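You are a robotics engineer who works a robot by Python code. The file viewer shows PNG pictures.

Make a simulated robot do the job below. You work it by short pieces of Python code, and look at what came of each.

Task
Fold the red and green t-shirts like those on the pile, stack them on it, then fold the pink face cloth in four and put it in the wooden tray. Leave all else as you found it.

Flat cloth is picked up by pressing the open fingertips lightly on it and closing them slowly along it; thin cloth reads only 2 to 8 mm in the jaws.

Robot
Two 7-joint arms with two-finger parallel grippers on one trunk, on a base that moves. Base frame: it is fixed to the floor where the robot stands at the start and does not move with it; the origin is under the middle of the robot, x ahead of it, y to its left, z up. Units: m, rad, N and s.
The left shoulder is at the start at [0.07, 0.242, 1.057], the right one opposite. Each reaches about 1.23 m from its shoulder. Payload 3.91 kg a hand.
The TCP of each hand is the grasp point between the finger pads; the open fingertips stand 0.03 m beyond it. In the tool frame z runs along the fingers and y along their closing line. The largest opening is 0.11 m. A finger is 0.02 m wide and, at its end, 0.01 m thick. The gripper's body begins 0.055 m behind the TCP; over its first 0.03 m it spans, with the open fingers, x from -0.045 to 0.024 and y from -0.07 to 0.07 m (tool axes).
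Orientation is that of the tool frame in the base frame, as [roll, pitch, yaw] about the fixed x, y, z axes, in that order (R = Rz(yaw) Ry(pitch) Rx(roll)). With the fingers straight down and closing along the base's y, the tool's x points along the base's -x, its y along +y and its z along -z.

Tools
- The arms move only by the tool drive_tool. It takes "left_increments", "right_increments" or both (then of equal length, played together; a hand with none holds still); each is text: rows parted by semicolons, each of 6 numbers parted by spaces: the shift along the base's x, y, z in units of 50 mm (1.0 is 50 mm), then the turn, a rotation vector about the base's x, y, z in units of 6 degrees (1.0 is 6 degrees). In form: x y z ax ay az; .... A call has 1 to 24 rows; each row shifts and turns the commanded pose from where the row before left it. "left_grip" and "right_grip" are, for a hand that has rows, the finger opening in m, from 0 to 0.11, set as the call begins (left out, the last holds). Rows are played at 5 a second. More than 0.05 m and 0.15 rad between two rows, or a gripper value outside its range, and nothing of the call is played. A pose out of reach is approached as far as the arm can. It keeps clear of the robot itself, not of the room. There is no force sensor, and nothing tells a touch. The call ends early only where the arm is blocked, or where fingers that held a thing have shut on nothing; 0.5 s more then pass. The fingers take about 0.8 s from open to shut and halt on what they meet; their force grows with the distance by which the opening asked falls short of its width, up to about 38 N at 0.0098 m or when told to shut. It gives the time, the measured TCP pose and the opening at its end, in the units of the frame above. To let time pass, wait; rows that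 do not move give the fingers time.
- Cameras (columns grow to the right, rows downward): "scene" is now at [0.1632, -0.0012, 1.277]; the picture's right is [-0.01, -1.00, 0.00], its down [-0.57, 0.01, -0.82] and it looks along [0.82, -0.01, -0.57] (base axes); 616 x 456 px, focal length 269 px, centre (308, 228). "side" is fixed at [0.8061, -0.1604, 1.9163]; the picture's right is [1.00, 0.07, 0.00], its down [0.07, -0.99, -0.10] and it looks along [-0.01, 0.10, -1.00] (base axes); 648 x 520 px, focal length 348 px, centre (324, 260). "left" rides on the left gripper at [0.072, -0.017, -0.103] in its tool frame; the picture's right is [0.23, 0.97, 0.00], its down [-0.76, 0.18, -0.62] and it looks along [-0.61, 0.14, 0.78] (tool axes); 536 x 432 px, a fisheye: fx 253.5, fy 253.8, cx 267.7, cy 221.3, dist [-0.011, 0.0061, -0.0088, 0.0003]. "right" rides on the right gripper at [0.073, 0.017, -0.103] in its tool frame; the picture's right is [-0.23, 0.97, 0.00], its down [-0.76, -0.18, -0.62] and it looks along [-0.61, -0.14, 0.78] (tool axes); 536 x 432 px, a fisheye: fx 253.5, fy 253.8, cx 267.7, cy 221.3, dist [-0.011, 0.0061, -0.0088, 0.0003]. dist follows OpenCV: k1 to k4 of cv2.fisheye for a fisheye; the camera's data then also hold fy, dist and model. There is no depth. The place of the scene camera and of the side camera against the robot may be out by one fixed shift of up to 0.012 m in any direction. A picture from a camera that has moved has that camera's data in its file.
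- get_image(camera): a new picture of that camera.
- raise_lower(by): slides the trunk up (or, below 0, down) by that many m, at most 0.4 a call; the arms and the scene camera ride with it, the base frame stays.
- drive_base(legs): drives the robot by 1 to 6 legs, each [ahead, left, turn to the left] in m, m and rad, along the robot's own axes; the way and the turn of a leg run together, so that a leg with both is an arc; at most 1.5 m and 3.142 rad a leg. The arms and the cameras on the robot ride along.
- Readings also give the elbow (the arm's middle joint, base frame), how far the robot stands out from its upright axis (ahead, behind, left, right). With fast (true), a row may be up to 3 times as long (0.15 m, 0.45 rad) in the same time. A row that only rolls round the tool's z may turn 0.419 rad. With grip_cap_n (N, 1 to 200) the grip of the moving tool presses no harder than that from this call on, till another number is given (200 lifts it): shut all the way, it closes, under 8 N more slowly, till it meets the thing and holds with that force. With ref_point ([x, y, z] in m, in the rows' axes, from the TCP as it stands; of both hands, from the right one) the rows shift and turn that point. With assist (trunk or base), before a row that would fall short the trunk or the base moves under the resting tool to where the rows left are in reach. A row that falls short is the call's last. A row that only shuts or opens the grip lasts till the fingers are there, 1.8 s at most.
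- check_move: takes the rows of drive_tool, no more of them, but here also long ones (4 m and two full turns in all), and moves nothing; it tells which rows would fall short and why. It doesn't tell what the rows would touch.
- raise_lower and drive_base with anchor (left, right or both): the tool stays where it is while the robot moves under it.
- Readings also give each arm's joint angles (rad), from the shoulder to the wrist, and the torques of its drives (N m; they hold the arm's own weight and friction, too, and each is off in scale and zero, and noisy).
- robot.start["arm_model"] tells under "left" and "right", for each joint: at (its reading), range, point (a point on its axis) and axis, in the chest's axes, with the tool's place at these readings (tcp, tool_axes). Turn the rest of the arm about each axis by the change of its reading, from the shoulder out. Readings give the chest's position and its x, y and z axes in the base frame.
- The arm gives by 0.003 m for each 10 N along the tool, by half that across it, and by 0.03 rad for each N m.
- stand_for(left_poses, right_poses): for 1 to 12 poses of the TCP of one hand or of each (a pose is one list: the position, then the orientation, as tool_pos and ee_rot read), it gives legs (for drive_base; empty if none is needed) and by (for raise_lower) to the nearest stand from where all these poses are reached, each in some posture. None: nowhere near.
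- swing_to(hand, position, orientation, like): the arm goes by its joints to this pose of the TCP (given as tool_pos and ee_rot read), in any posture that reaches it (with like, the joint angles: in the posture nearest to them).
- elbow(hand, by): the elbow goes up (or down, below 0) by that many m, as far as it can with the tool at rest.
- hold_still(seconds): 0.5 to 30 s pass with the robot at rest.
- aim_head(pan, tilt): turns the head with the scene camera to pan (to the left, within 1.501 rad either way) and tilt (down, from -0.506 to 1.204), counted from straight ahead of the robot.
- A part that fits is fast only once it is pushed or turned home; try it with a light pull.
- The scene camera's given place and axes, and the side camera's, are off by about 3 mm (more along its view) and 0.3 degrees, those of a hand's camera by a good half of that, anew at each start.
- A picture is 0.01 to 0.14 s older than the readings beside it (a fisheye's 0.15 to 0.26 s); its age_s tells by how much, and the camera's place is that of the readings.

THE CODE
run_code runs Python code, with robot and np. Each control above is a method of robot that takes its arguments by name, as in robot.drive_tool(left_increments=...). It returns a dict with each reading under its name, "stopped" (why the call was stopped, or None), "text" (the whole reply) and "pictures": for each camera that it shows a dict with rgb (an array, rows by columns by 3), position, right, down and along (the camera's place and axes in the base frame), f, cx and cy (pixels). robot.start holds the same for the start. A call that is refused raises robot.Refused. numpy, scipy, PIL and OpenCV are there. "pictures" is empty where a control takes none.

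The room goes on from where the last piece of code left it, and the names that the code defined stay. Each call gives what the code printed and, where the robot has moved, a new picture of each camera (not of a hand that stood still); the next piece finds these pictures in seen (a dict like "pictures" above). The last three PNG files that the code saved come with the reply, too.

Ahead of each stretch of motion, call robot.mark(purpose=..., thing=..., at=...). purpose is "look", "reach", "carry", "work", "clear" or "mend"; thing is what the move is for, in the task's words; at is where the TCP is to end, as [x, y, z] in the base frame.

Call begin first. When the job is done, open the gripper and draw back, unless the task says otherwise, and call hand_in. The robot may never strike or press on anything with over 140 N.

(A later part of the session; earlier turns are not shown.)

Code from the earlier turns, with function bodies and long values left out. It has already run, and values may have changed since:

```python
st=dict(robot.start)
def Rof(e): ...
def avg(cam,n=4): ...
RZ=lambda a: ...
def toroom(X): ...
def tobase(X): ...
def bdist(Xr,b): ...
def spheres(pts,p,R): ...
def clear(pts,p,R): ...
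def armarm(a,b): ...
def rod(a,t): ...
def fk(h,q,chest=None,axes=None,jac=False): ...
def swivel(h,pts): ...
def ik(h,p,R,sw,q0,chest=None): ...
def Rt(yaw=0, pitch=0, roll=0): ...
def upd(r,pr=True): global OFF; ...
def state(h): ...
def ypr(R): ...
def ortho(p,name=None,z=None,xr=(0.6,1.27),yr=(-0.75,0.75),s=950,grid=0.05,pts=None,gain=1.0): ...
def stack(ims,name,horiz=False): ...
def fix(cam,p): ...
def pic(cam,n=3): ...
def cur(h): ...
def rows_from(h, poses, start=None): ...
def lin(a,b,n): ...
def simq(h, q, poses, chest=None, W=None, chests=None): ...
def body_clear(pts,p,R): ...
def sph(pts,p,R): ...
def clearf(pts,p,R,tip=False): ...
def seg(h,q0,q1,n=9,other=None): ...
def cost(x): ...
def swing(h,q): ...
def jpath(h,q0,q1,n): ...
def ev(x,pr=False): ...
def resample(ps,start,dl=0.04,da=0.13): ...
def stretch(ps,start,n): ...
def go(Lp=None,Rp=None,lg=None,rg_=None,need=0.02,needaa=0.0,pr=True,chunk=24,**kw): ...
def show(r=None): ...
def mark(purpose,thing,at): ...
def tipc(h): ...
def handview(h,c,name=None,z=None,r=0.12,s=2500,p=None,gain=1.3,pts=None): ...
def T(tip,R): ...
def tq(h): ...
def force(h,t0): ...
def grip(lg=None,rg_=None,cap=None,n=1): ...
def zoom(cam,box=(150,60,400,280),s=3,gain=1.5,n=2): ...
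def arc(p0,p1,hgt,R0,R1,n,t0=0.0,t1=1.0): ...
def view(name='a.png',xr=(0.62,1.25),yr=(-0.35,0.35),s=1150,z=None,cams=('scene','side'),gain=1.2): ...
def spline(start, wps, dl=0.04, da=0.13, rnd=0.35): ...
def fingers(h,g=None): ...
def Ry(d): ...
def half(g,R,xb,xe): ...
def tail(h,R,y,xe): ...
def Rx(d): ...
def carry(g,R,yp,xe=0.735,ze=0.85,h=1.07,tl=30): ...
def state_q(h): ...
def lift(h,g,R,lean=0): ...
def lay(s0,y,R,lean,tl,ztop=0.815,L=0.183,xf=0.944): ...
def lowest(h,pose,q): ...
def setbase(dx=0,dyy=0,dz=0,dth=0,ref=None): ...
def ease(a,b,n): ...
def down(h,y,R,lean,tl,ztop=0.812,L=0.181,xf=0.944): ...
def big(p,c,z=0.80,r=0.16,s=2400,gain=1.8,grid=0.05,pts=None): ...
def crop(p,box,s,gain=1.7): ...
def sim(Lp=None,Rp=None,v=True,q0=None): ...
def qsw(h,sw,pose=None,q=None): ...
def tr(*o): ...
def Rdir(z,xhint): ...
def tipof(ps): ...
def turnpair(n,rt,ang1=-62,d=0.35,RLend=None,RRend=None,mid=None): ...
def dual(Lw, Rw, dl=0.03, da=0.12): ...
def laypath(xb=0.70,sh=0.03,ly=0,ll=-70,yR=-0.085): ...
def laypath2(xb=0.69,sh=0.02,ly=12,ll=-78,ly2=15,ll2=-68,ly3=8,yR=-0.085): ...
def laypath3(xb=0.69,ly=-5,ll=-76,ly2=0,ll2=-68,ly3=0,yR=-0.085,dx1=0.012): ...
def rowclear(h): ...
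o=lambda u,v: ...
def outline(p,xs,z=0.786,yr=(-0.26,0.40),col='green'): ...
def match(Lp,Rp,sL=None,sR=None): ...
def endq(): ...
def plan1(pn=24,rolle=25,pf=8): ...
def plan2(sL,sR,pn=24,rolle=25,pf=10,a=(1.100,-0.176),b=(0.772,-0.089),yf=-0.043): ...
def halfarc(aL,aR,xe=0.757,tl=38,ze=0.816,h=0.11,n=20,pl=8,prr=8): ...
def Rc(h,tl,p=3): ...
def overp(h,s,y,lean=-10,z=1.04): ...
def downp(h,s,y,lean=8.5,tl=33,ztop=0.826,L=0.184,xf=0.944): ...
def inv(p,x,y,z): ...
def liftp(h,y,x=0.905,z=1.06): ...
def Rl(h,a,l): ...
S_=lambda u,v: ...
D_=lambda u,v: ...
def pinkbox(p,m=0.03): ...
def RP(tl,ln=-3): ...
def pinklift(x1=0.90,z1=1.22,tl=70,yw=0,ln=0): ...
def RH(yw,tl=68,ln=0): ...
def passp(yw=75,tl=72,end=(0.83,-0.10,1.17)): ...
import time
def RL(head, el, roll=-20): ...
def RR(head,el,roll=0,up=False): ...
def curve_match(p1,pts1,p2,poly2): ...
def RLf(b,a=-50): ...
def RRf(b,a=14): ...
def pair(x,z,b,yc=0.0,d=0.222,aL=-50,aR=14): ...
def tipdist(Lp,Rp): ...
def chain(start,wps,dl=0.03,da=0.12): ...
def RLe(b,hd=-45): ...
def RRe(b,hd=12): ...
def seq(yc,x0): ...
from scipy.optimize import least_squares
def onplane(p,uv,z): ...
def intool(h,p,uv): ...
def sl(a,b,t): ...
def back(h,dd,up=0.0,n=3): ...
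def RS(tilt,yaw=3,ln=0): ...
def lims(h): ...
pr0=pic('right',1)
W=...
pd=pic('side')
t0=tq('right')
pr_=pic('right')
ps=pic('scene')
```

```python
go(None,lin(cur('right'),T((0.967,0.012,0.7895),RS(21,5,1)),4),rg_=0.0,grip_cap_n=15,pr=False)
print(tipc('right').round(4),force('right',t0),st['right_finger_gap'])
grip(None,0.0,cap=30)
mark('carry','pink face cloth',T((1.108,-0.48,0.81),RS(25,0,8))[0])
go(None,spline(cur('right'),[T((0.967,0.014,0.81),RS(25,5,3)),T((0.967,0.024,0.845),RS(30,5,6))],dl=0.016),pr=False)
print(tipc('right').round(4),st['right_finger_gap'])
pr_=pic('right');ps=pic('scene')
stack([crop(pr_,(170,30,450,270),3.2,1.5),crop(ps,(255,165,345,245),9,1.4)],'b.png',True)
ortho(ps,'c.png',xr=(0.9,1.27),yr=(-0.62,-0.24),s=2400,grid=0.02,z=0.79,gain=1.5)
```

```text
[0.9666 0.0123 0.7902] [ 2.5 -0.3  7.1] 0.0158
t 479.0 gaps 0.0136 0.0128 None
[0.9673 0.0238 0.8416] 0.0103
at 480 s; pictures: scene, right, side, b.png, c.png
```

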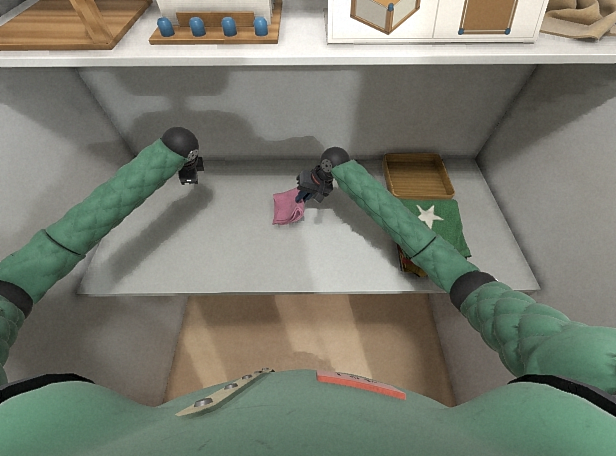

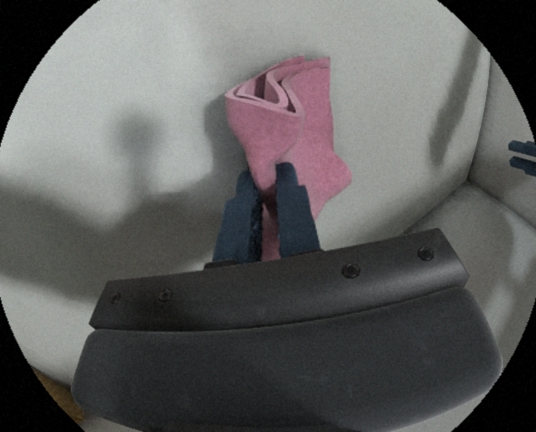

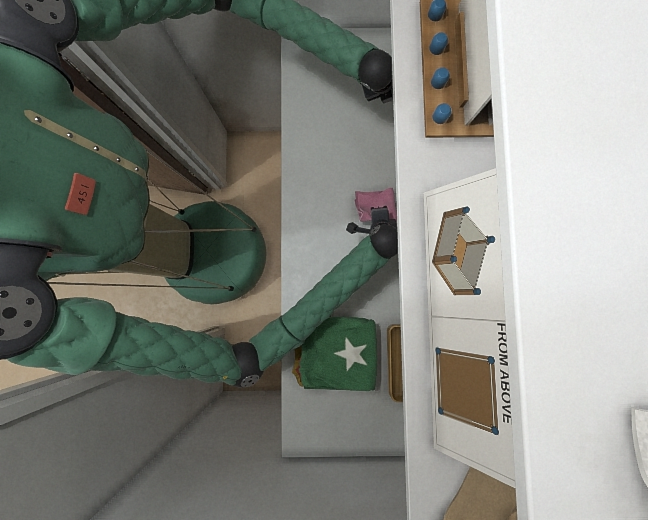

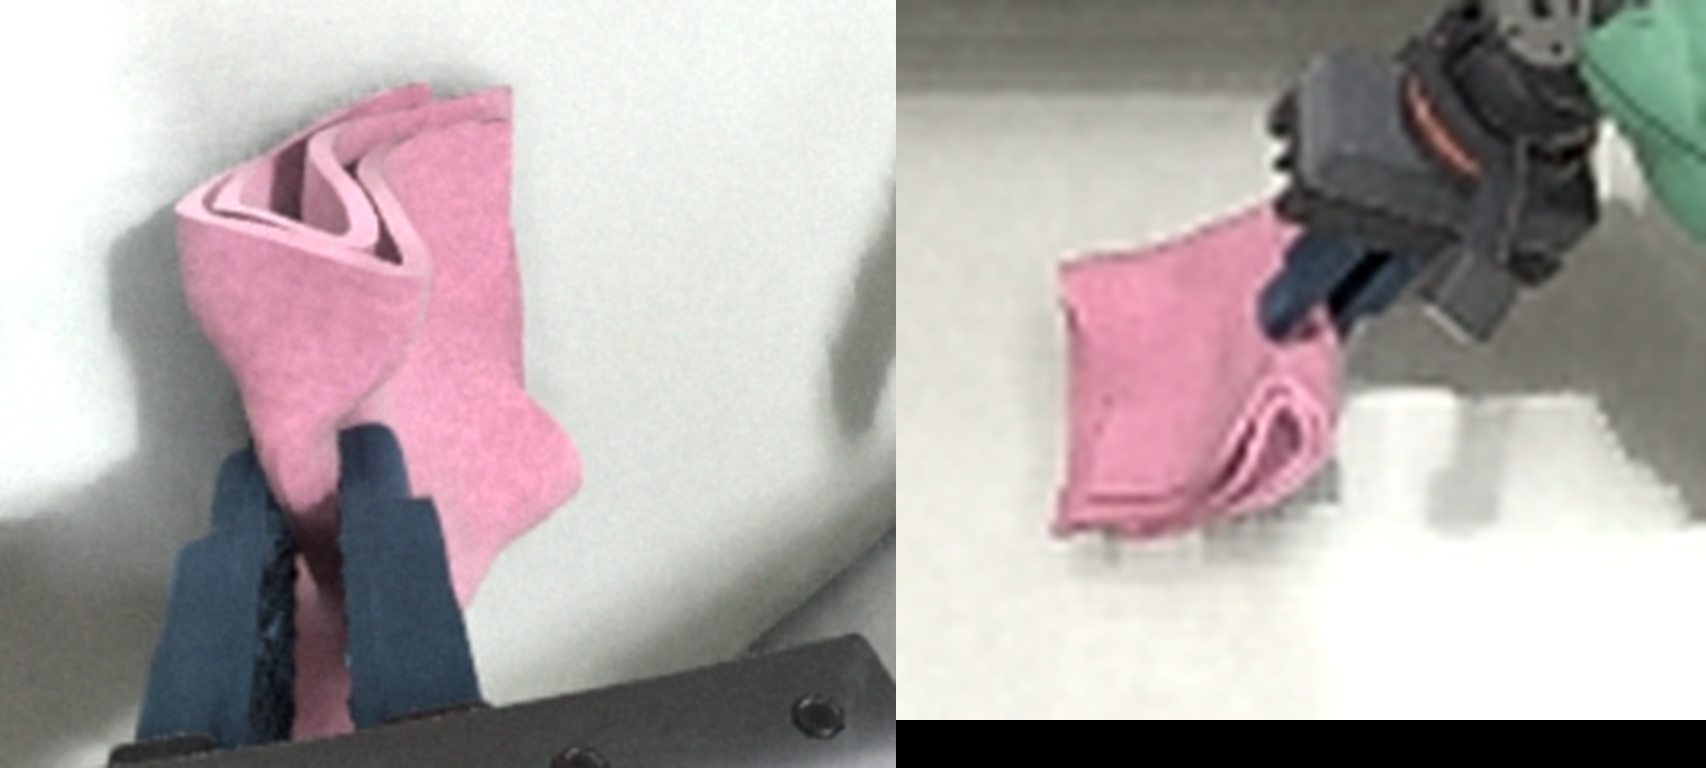

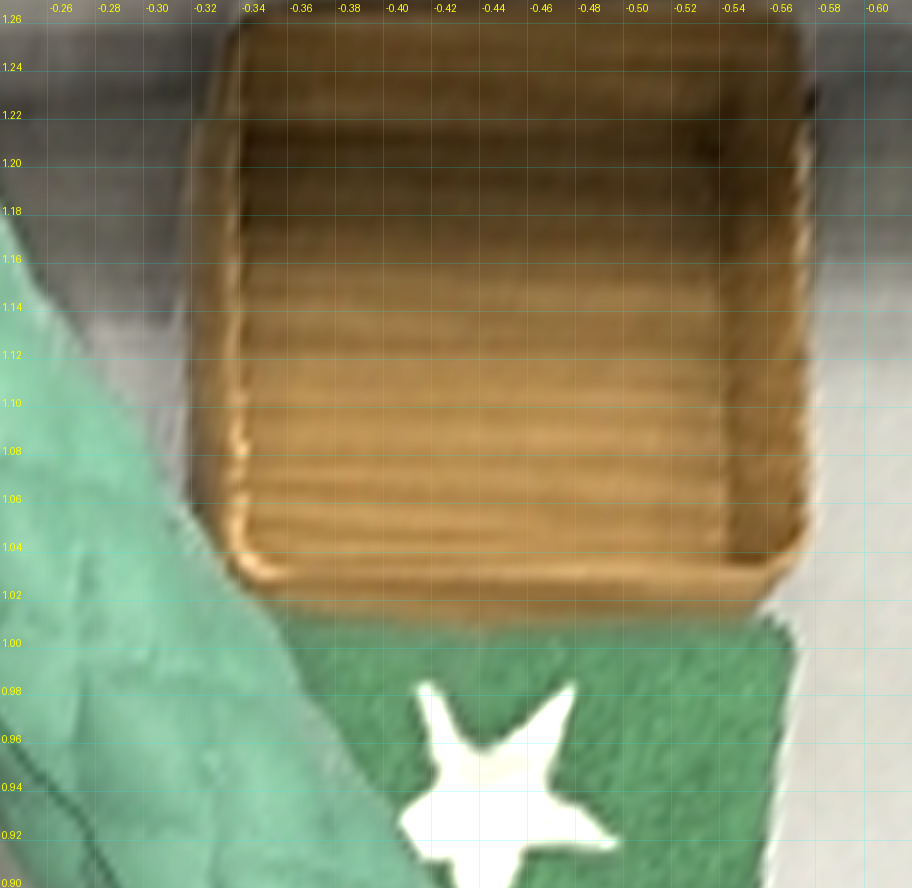

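```python
W=spline(cur('right'),[T((0.972,0.035,0.90),RS(30,5,8)),T((1.0,0.0,0.965),RS(30,4,10)),T((1.09,-0.18,0.985),RS(27,2,10)),T((1.11,-0.385,0.975),RS(23,1,8)),T((1.11,-0.395,0.925),RS(22,1,6))],dl=0.028)
W2=spline(W[-1],[T((1.11,-0.403,0.897),RS(22,1,5)),T((1.11,-0.435,0.872),RS(22,1,4)),T((1.11,-0.463,0.835),RS(21,1,3)),T((1.11,-0.472,0.805),RS(20,1,2))],dl=0.015)
sim(None,W+W2);print(rowclear('right'));print(lims('right'),len(W))
```

```text
right n 31 clear (0.02, 'tray', 'hand', 30) body 0.15 err 0.000 lim q6 0.45 q [ 0.7   0.64 -0.58  1.04  1.18 -1.46  0.02] elb [ 0.6  -0.56  1.08] sw -36
armarm (0.241, 'fa', 'hand', 1)
[0.067, 0.076, 0.079, 0.079, 0.079, 0.079, 0.079, 0.079, 0.076, 0.073, 0.07, 0.069, 0.067, 0.066, 0.066, 0.066, 0.067, 0.069, 0.07, 0.07, 0.07, 0.07, 0.07, 0.07, 0.07, 0.07, 0.07, 0.059, 0.047, 0.034, 0.02]
[0.6, 0.58, 0.56, 0.54, 0.53, 0.52, 0.51, 0.51, 0.5, 0.5, 0.49, 0.49, 0.48, 0.48, 0.47, 0.47, 0.46, 0.46, 0.45, 0.46, 0.47, 0.48, 0.49, 0.49, 0.5, 0.5, 0.51, 0.52, 0.53, 0.53, 0.54] 21
at 480 s; pictures: none, as the robot has not moved
```

```python
W=spline(cur('right'),[T((0.972,0.035,0.90),RS(30,5,8)),T((1.0,0.0,0.965),RS(30,4,10)),T((1.09,-0.18,0.985),RS(27,2,10)),T((1.11,-0.40,0.98),RS(23,1,8)),T((1.11,-0.41,0.93),RS(22,1,6))],dl=0.028)
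go(None,W,need=0.03)
time.sleep(1.5)
pr_=pic('right');ps=pic('scene');pl=pic('left')
stack([crop(pr_,(120,0,440,270),3,1.8),crop(ps,(360,120,470,220),8,1.5)],'b.png',True)
```

```text
t 485.0 base [0.2217, 0.0103, 0.064] chest 1.3916
left [0.9898 0.3708 0.9471] ypr [-75. -11.  23.] gap 0.0136 elb [0.51 0.61 1.06] sw -30 (0.05, 'lwall', 'up') q [ 0.52  0.8  -0.67  1.84  0.51 -1.62 -0.72] tq [24.87, 28.88, 14.63, 11.12]
right [ 1.1076 -0.4217  0.9577] ypr [ 1.  6. 22.] gap 0.0103 elb [ 0.59 -0.58  1.09] sw -38 (0.067, 'rjamb', 'up') q [ 0.7   0.69 -0.54  1.33  1.21 -1.54  0.21] tq [43.29, 16.32, 11.73, 10.47]
armarm (0.345, 'sh', 'sh')
at 485 s; pictures: scene, right, side, b.png
```

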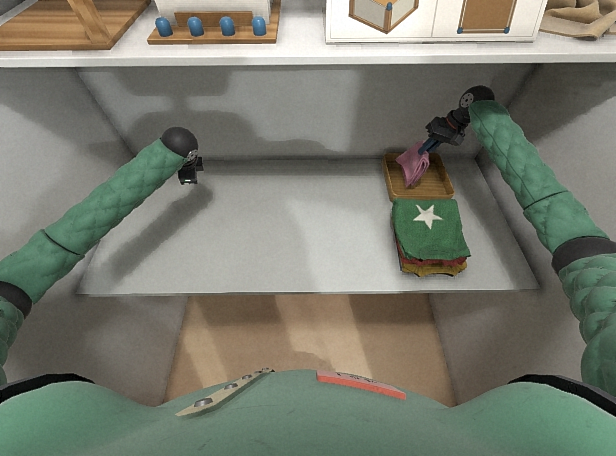

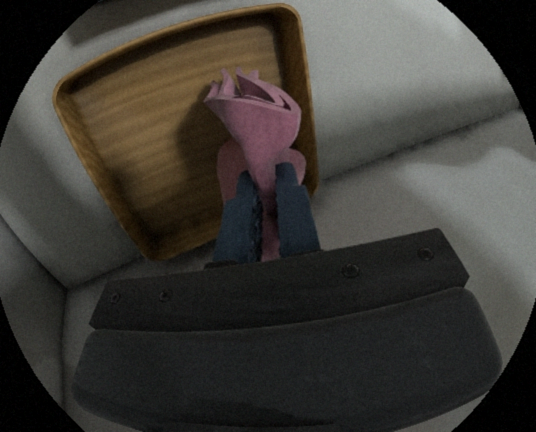

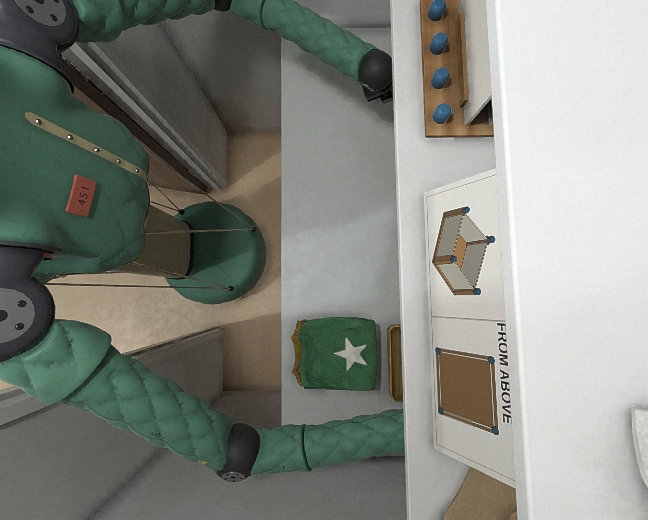

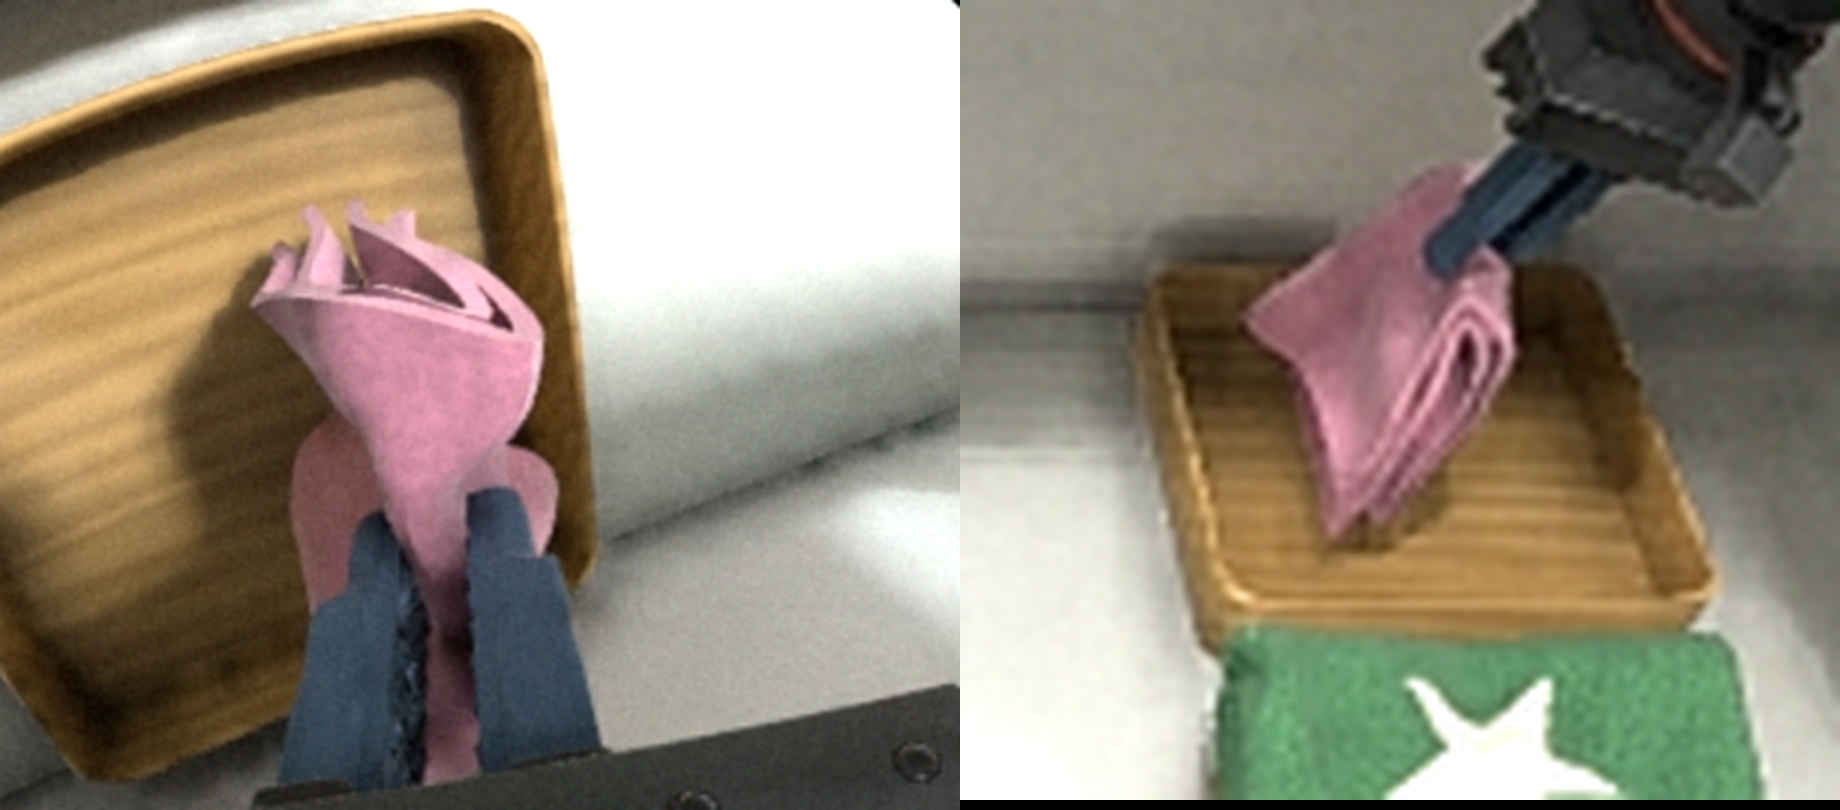

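```python
print('upper near',tr((ps,406.9-.5,186.9-.5),(pr_,238.5,67.5)),tr((ps,406.9-.5,186.9-.5),(pr_,255,70)))
print('lower near',tr((ps,412.5-.5,185-.5),(pr_,224,69)),tr((ps,412.5-.5,185-.5),(pr_,213,82)))
print('upper far',tr((ps,395.6-.5,160-.5),(pr_,303,158)))
for z in(0.81,0.825,0.84): print('lower far',[least_squares(lambda a:inv(pr_,a[0],a[1],z)-np.array(uv),[1.1,-0.4]).x.round(3) for uv in[(219,155),(230,141)]])
for nm,uv in[('floor NL',(120+455/3,60/3)),('rim NL',(120+520/3,20/3)),('rim FL',(120+592/3,580/3)),('rim FR',(120+95/3,778/3))]:
    z=0.79 if 'floor' in nm else 0.835
    print(nm,least_squares(lambda a:inv(pr_,a[0],a[1],z)-np.array(uv),[1.1,-0.4]).x.round(3))
stack([ortho(pr_,xr=(0.96,1.26),yr=(-0.59,-0.28),s=2400,grid=0.02,z=z,gain=1.8) for z in(0.79,0.835)],'c.png',True)
print('rim corner',tr((ps,360+(1235-960)/8,120+595/8),(pr_,120+520/3,20/3)))
```

```text
upper near (array([ 1.056, -0.384,  0.813]), [0.0033, 0.0033]) (array([ 1.056, -0.377,  0.822]), [0.0103, 0.0103])
lower near (array([ 1.052, -0.401,  0.827]), [0.0028, 0.0028]) (array([ 1.065, -0.409,  0.812]), [0.0013, 0.0013])
upper far (array([ 1.152, -0.349,  0.856]), [0.0002, 0.0002])
lower far [array([ 1.142, -0.422]), array([ 1.131, -0.407])]
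lower far [array([ 1.134, -0.424]), array([ 1.124, -0.409])]
lower far [array([ 1.127, -0.425]), array([ 1.118, -0.412])]
floor NL [ 1.016 -0.33 ]
rim NL [ 1.007 -0.328]
rim FL [ 1.222 -0.324]
rim FR [ 1.218 -0.538]
rim corner (array([ 1.004, -0.326,  0.827]), [0.0031, 0.0031])
at 485 s; pictures: c.png
```

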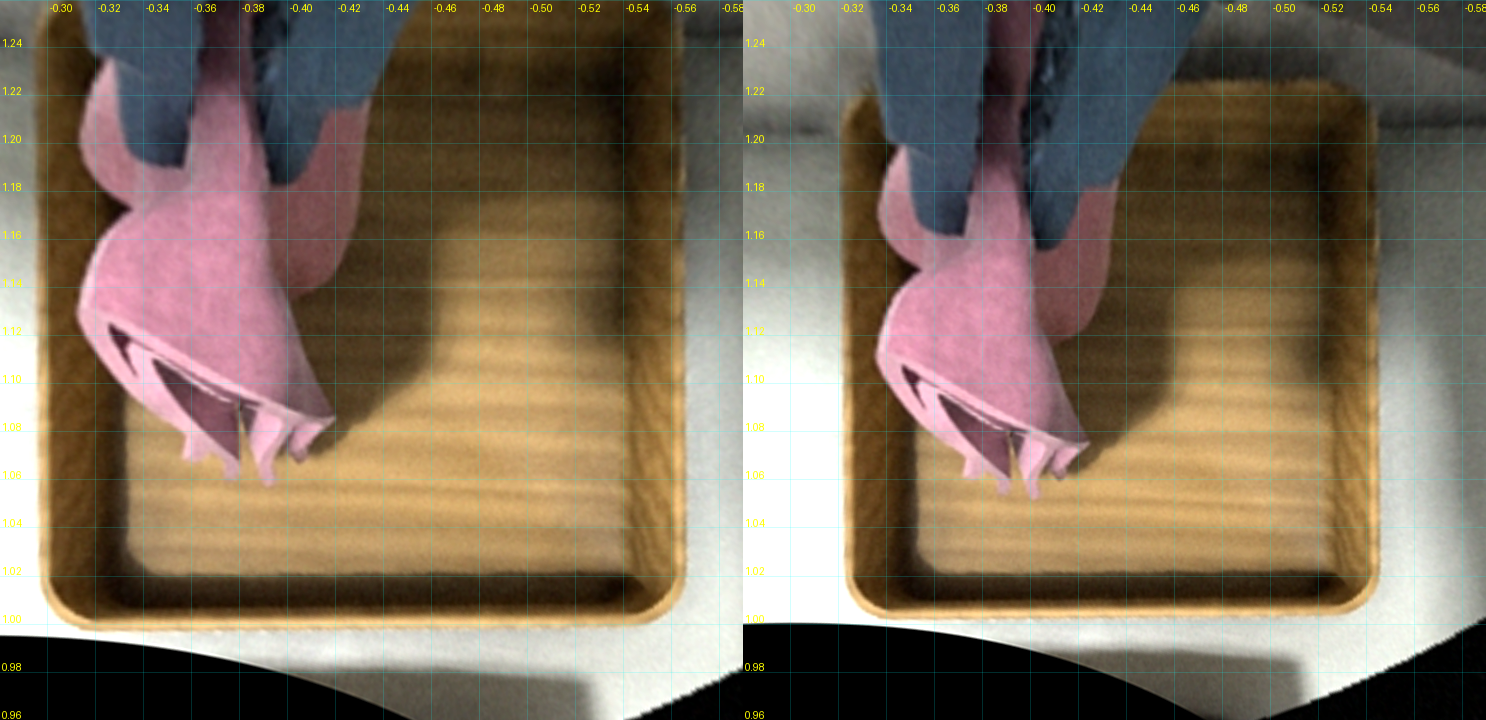

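```python
W=spline(cur('right'),[T((1.112,-0.392,0.918),RS(28,1,5)),T((1.112,-0.402,0.892),RS(30,1,3)),T((1.112,-0.42,0.881),RS(30,1,2)),T((1.112,-0.452,0.872),RS(29,1,2))],dl=0.012)
sim(None,W)
go(None,W,need=0.03)
pr_=pic('right');ps=pic('scene')
stack([crop(pr_,(120,0,440,270),3,1.8),crop(ps,(360,120,470,220),8,1.5)],'b.png',True)
```

```text
right n 9 clear (0.068, 'rjamb', 'up', 0) body 0.25 err 0.000 lim q6 0.46 q [ 0.71  0.66 -0.51  1.11  1.31 -1.55  0.05] elb [ 0.6  -0.57  1.08] sw -39
armarm (0.345, 'sh', 'sh', 0)
t 488.1 base [0.2217, 0.0103, 0.064] chest 1.3916
left [0.9898 0.3707 0.947 ] ypr [-75. -11.  23.] gap 0.0136 elb [0.51 0.61 1.06] sw -30 (0.05, 'lwall', 'up') q [ 0.52  0.8  -0.67  1.84  0.51 -1.62 -0.73] tq [25.22, 28.33, 14.89, 11.26]
right [ 1.1109 -0.4659  0.8979] ypr [ 1.  2. 29.] gap 0.0101 elb [ 0.6  -0.57  1.08] sw -39 (0.069, 'rjamb', 'up') q [ 0.7   0.66 -0.5   1.12  1.31 -1.54  0.05] tq [44.29, 17.57, 10.55, 10.8]
armarm (0.345, 'sh', 'sh')
at 488 s; pictures: scene, right, side, b.png
```

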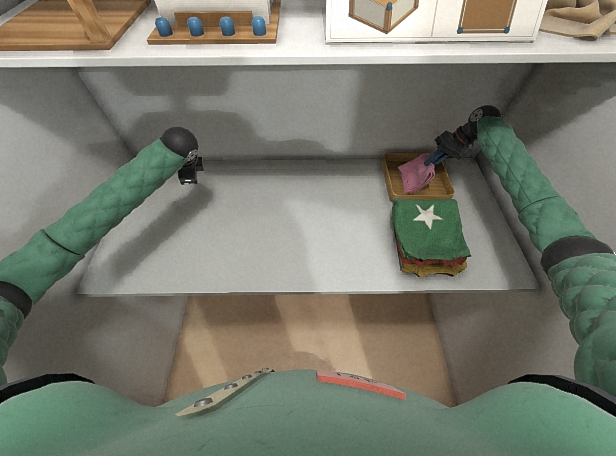

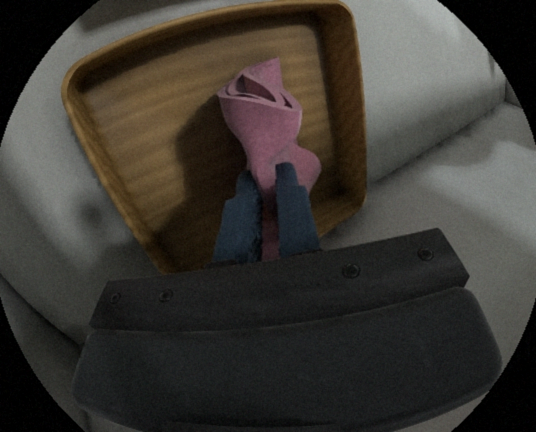

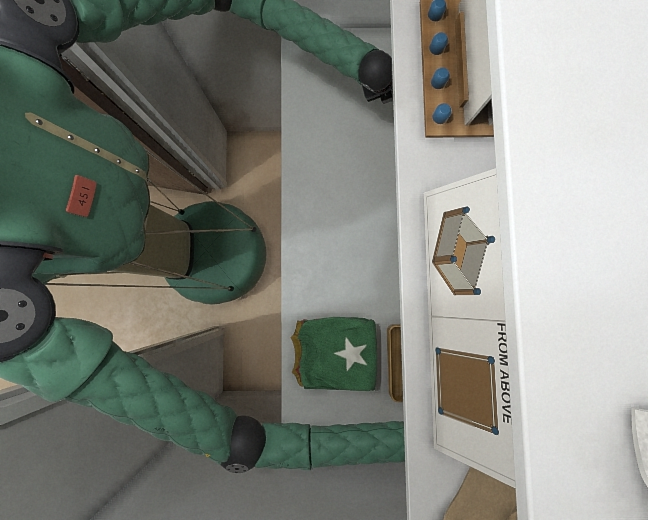

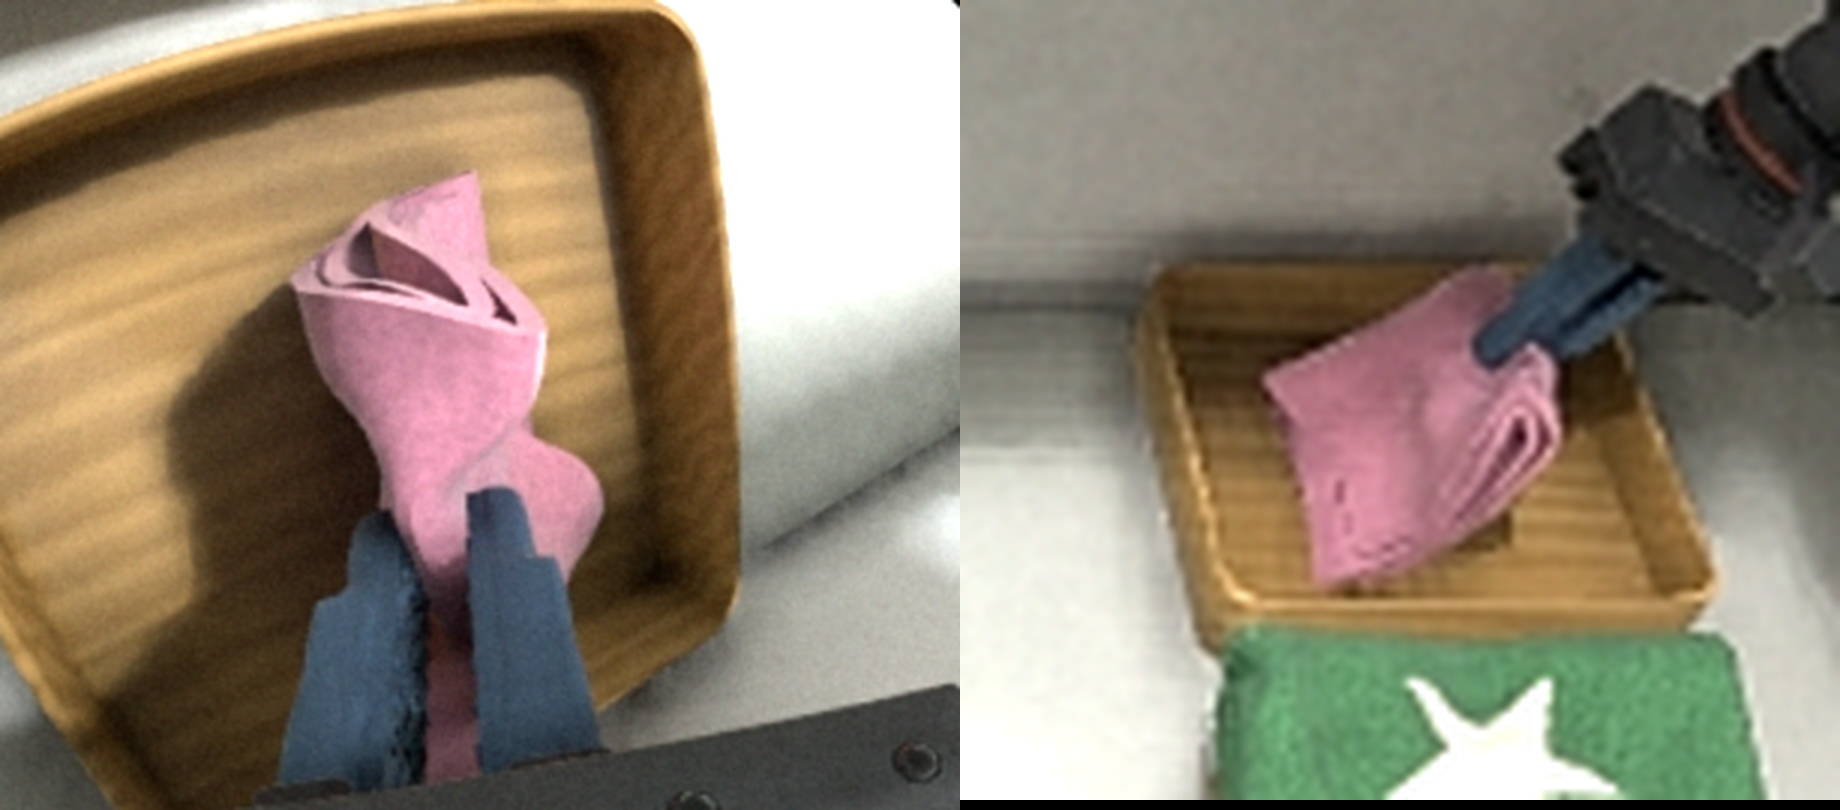

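```python
W=spline(cur('right'),[T((1.112,-0.47,0.85),RS(26,1,2)),T((1.112,-0.479,0.826),RS(22,1,2)),T((1.112,-0.478,0.806),RS(19,1,2))],dl=0.013)
sim(None,W);t0=tq('right')
go(None,W,need=0.015)
print(force('right',t0))
pr_=pic('right');ps=pic('scene')
stack([crop(pr_,(120,0,440,270),3,1.8),crop(ps,(360,120,470,220),8,1.5)],'b.png',True)
```

```text
right n 6 clear (0.023, 'tray', 'hand', 5) body 0.25 err 0.000 lim q6 0.46 q [ 0.71  0.65 -0.58  1.04  1.16 -1.47  0.03] elb [ 0.6  -0.56  1.08] sw -36
armarm (0.345, 'sh', 'sh', 0)
t 489.7 base [0.2217, 0.0103, 0.064] chest 1.3923
left [0.9898 0.3707 0.947 ] ypr [-75. -11.  23.] gap 0.0136 elb [0.51 0.61 1.06] sw -30 (0.05, 'lwall', 'up') q [ 0.52  0.8  -0.67  1.84  0.51 -1.62 -0.73] tq [25.54, 29.27, 14.3, 11.07]
right [ 1.112  -0.4881  0.8346] ypr [ 1.  2. 19.] gap 0.0101 elb [ 0.6  -0.56  1.08] sw -35 (0.023, 'tray', 'hand') q [ 0.71  0.65 -0.59  1.04  1.18 -1.46  0.02] tq [43.82, 16.0, 9.14, 9.63]
armarm (0.345, 'sh', 'sh')
[-6.2  0.2  5.1]
at 490 s; pictures: scene, right, side, b.png
```

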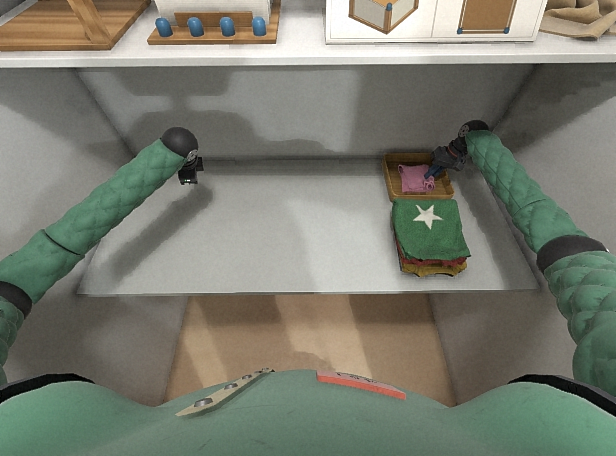

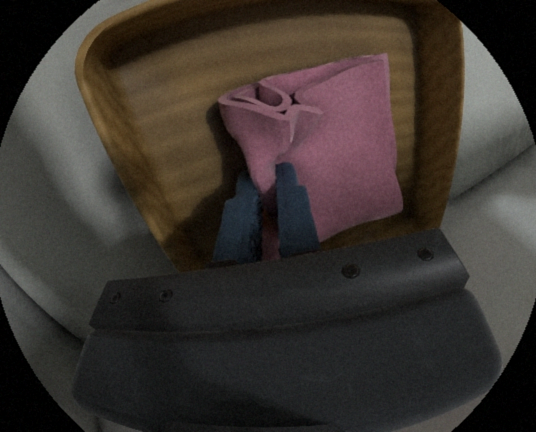

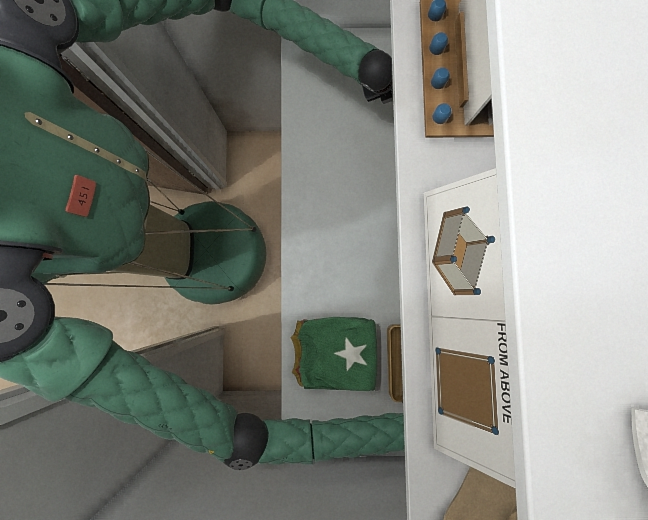

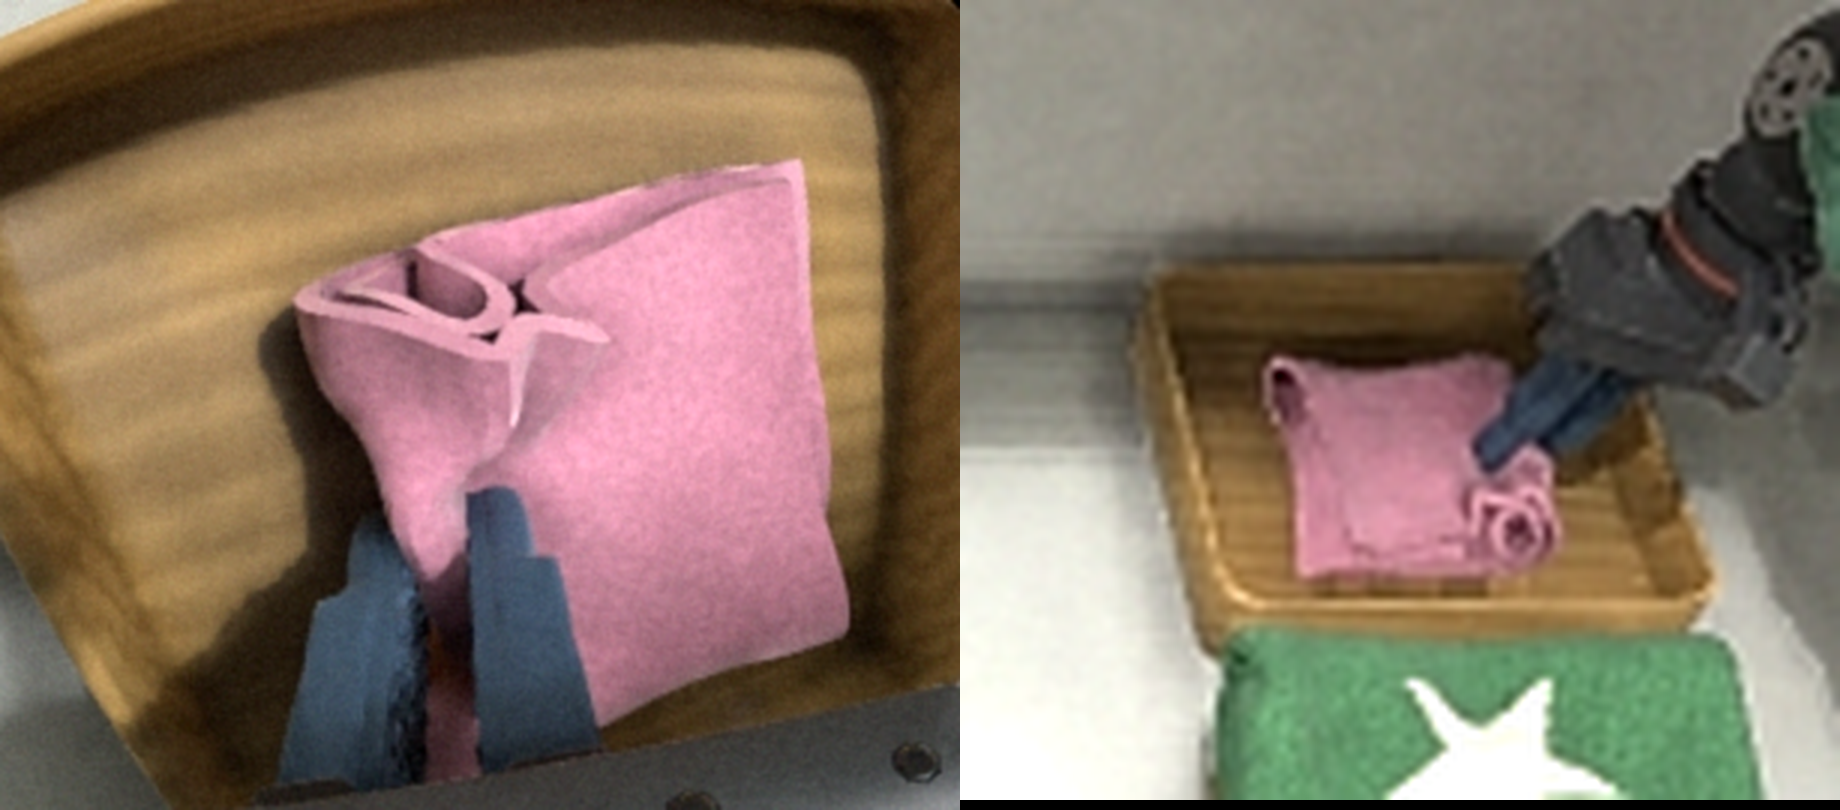

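```python
mark('clear','pink face cloth',T((1.11,-0.49,0.88),RS(12,1,4))[0])
go(None,lin(cur('right'),T((1.112,-0.485,0.811),RS(15,1,2)),3),rg_=0.038,pr=False,need=0.015)
pr0=pic('right',1)
W=spline(cur('right'),[T((1.112,-0.494,0.822),RS(13,1,2)),T((1.112,-0.499,0.845),RS(13,1,3)),T((1.105,-0.485,0.885),RS(13,1,6))],dl=0.015)
sim(None,W)
go(None,W,need=0.015)
time.sleep(1)
pr_=pic('right');ps=pic('scene')
stack([crop(pr0,(120,0,440,270),2.6,1.8),crop(pr_,(150,0,470,270),2.6,1.8)],'a.png',True)
stack([ortho(pr_,xr=(0.98,1.24),yr=(-0.57,-0.30),s=3000,grid=0.02,z=0.805,gain=1.8),crop(ps,(370,135,470,215),9,1.5)],'b.png',True)
```

```text
right n 6 clear (0.046, 'tray', 'hand', 0) body 0.26 err 0.000 lim q6 0.51 q [ 0.71  0.74 -0.59  1.26  1.12 -1.5   0.16] elb [ 0.58 -0.6   1.1 ] sw -33
armarm (0.345, 'sh', 'sh', 0)
t 492.8 base [0.2217, 0.0103, 0.064] chest 1.3922
left [0.9898 0.3708 0.9471] ypr [-75. -11.  23.] gap 0.0136 elb [0.51 0.61 1.06] sw -30 (0.05, 'lwall', 'up') q [ 0.52  0.8  -0.67  1.84  0.51 -1.62 -0.73] tq [25.99, 27.48, 14.22, 11.19]
right [ 1.1025 -0.4912  0.9147] ypr [ 1.  6. 13.] gap 0.0383 elb [ 0.58 -0.6   1.1 ] sw -33 (0.053, 'rwall', 'up') q [ 0.7   0.74 -0.58  1.26  1.11 -1.5   0.15] tq [43.17, 17.48, 12.25, 9.62]
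armarm (0.345, 'sh', 'sh')
at 493 s; pictures: scene, right, side, a.png, b.png
```

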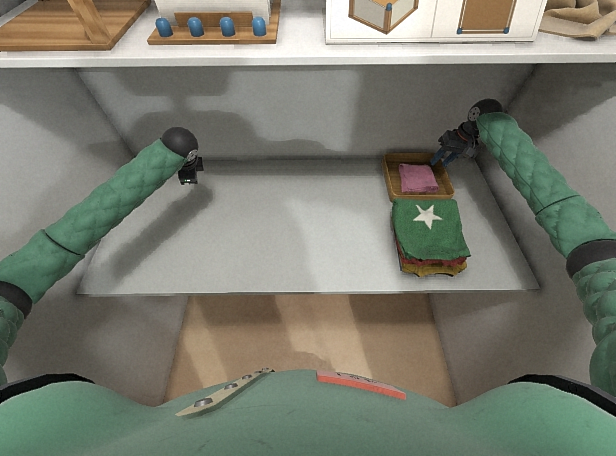

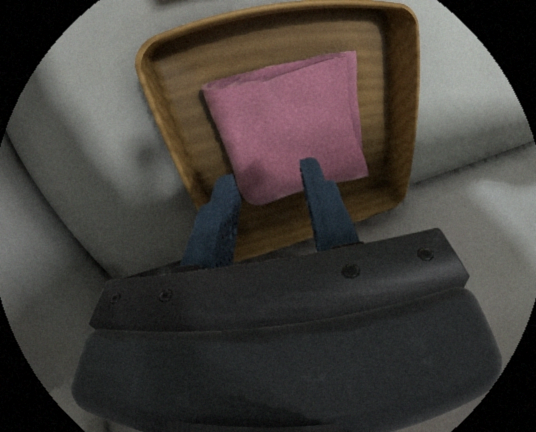

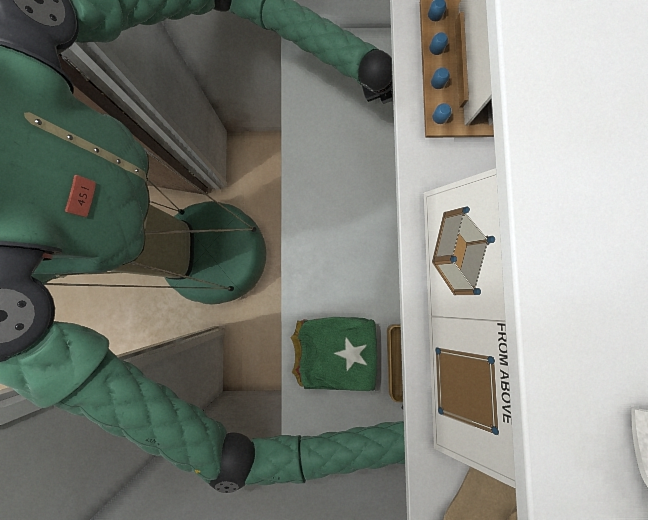

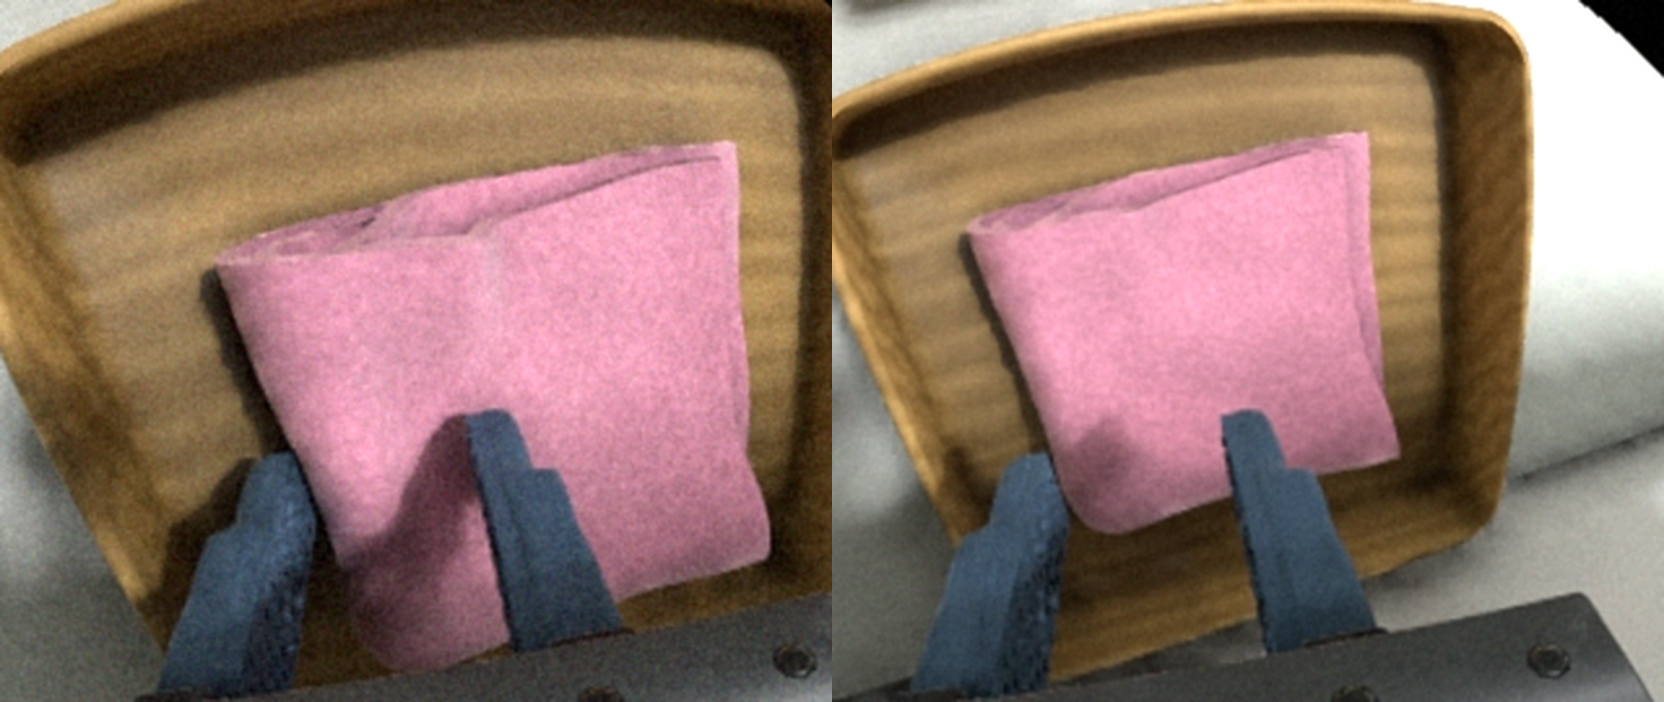

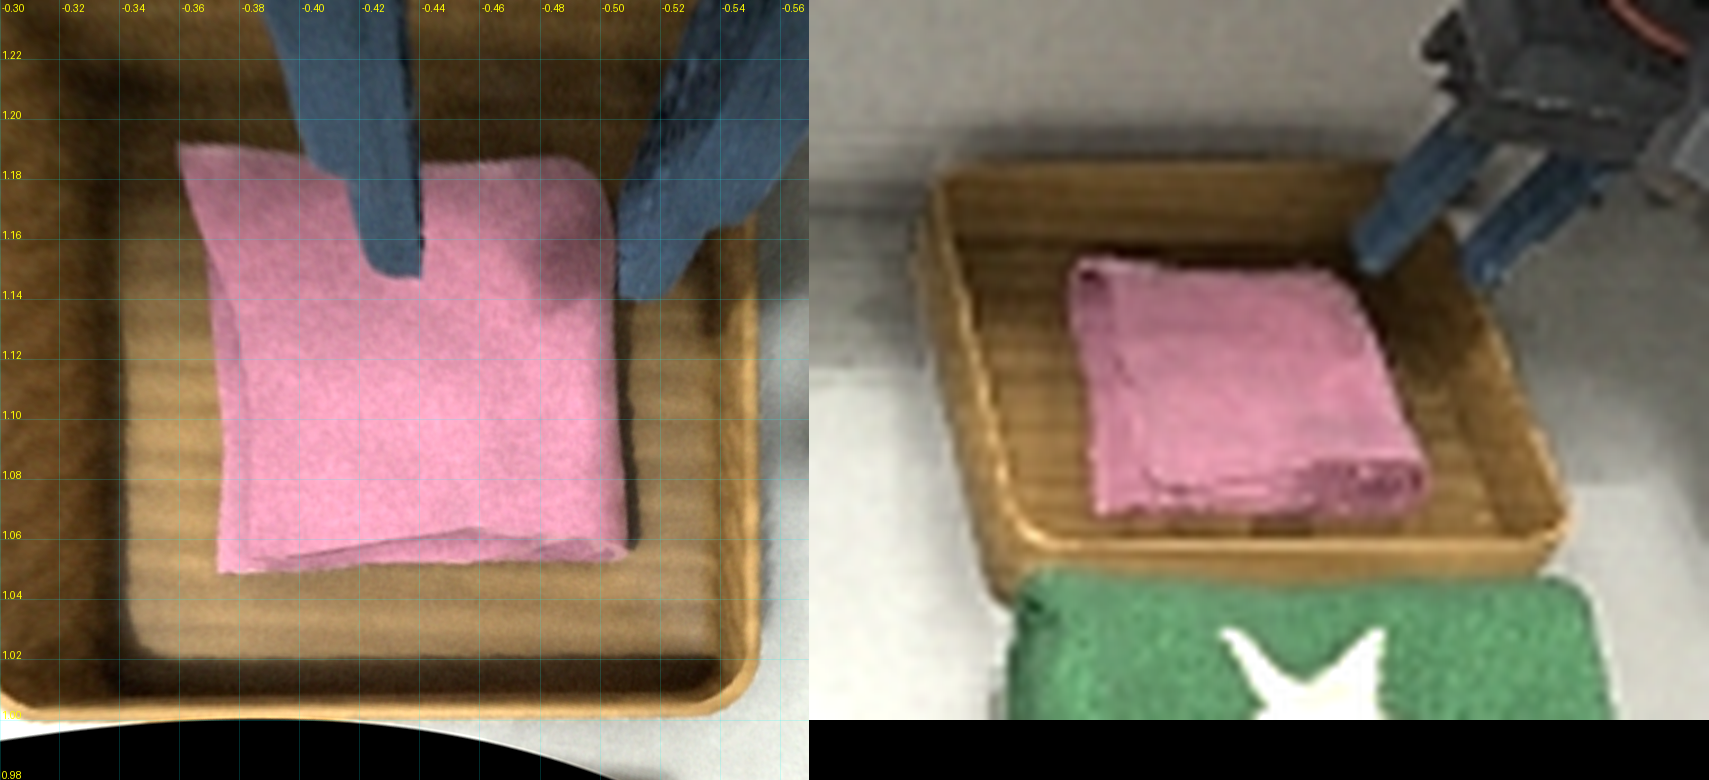

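```python
W=spline(cur('right'),[T((1.09,-0.44,0.96),RS(10,1,10)),T((1.05,-0.25,1.0),RS(3,-5,18)),T((1.02,-0.13,1.0),RS(0,-15,24))],dl=0.035)
Lq=stretch(lin(cur('left'),T((0.98,0.33,0.99),Ry(25)@Rx(10)@Rt(-80,0)),4),cur('left'),len(W))
sim(Lq,W);print(lims('right'),lims('left'))
```

```text
left n 12 clear (0.048, 'lwall', 'up', 5) body 0.27 err 0.000 lim q6 0.35 q [ 0.52  0.8  -0.62  2.    0.55 -1.66 -0.67] elb [0.51 0.61 1.07] sw -33
right n 12 clear (0.037, 'shelf', 'fa', 8) body 0.22 err 0.000 lim q6 0.21 q [ 0.72  0.48 -0.82  1.87  0.49 -1.8   1.1 ] elb [ 0.63 -0.47  1.04] sw -41
armarm (0.298, 'fa', 'fa', 11)
[0.49, 0.47, 0.46, 0.45, 0.43, 0.41, 0.39, 0.36, 0.33, 0.29, 0.25, 0.21] [0.37, 0.37, 0.37, 0.37, 0.36, 0.36, 0.36, 0.36, 0.35, 0.35, 0.35, 0.35]
at 493 s; pictures: none, as the robot has not moved
```

```python
mark('clear','pink face cloth',W[-1][0])
go(Lq,W,lg=0.08,rg_=0.08,need=0.03)
time.sleep(2)
pr_=pic('right',4);ps=pic('scene',5);pd=pic('side',5);pl=pic('left')
stack([crop(ps,(365,135,490,290),6.5,1.5),crop(pd,(275,295,420,415),7,1.4)],'a.png',True)
stack([crop(pr_,(0,60,260,340),4,1.8)],'b.png')
```

```text
t 495.7 base [0.2217, 0.0103, 0.064] chest 1.3922
left [0.9674 0.3259 1.0163] ypr [-77.  -5.  27.] gap 0.0794 elb [0.51 0.61 1.07] sw -33 (0.045, 'lwall', 'up') q [ 0.52  0.8  -0.62  2.    0.55 -1.65 -0.66] tq [24.12, 26.46, 13.71, 10.49]
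right [ 1.0078 -0.1254  1.0283] ypr [-15.  24.   0.] gap 0.0799 elb [ 0.63 -0.48  1.04] sw -41 (0.042, 'shelf', 'fa') q [ 0.71  0.48 -0.82  1.88  0.48 -1.78  1.1 ] tq [40.65, 3.03, 11.37, 9.71]
armarm (0.298, 'fa', 'fa')
at 496 s; pictures: scene, right, left, side, a.png, b.png
```

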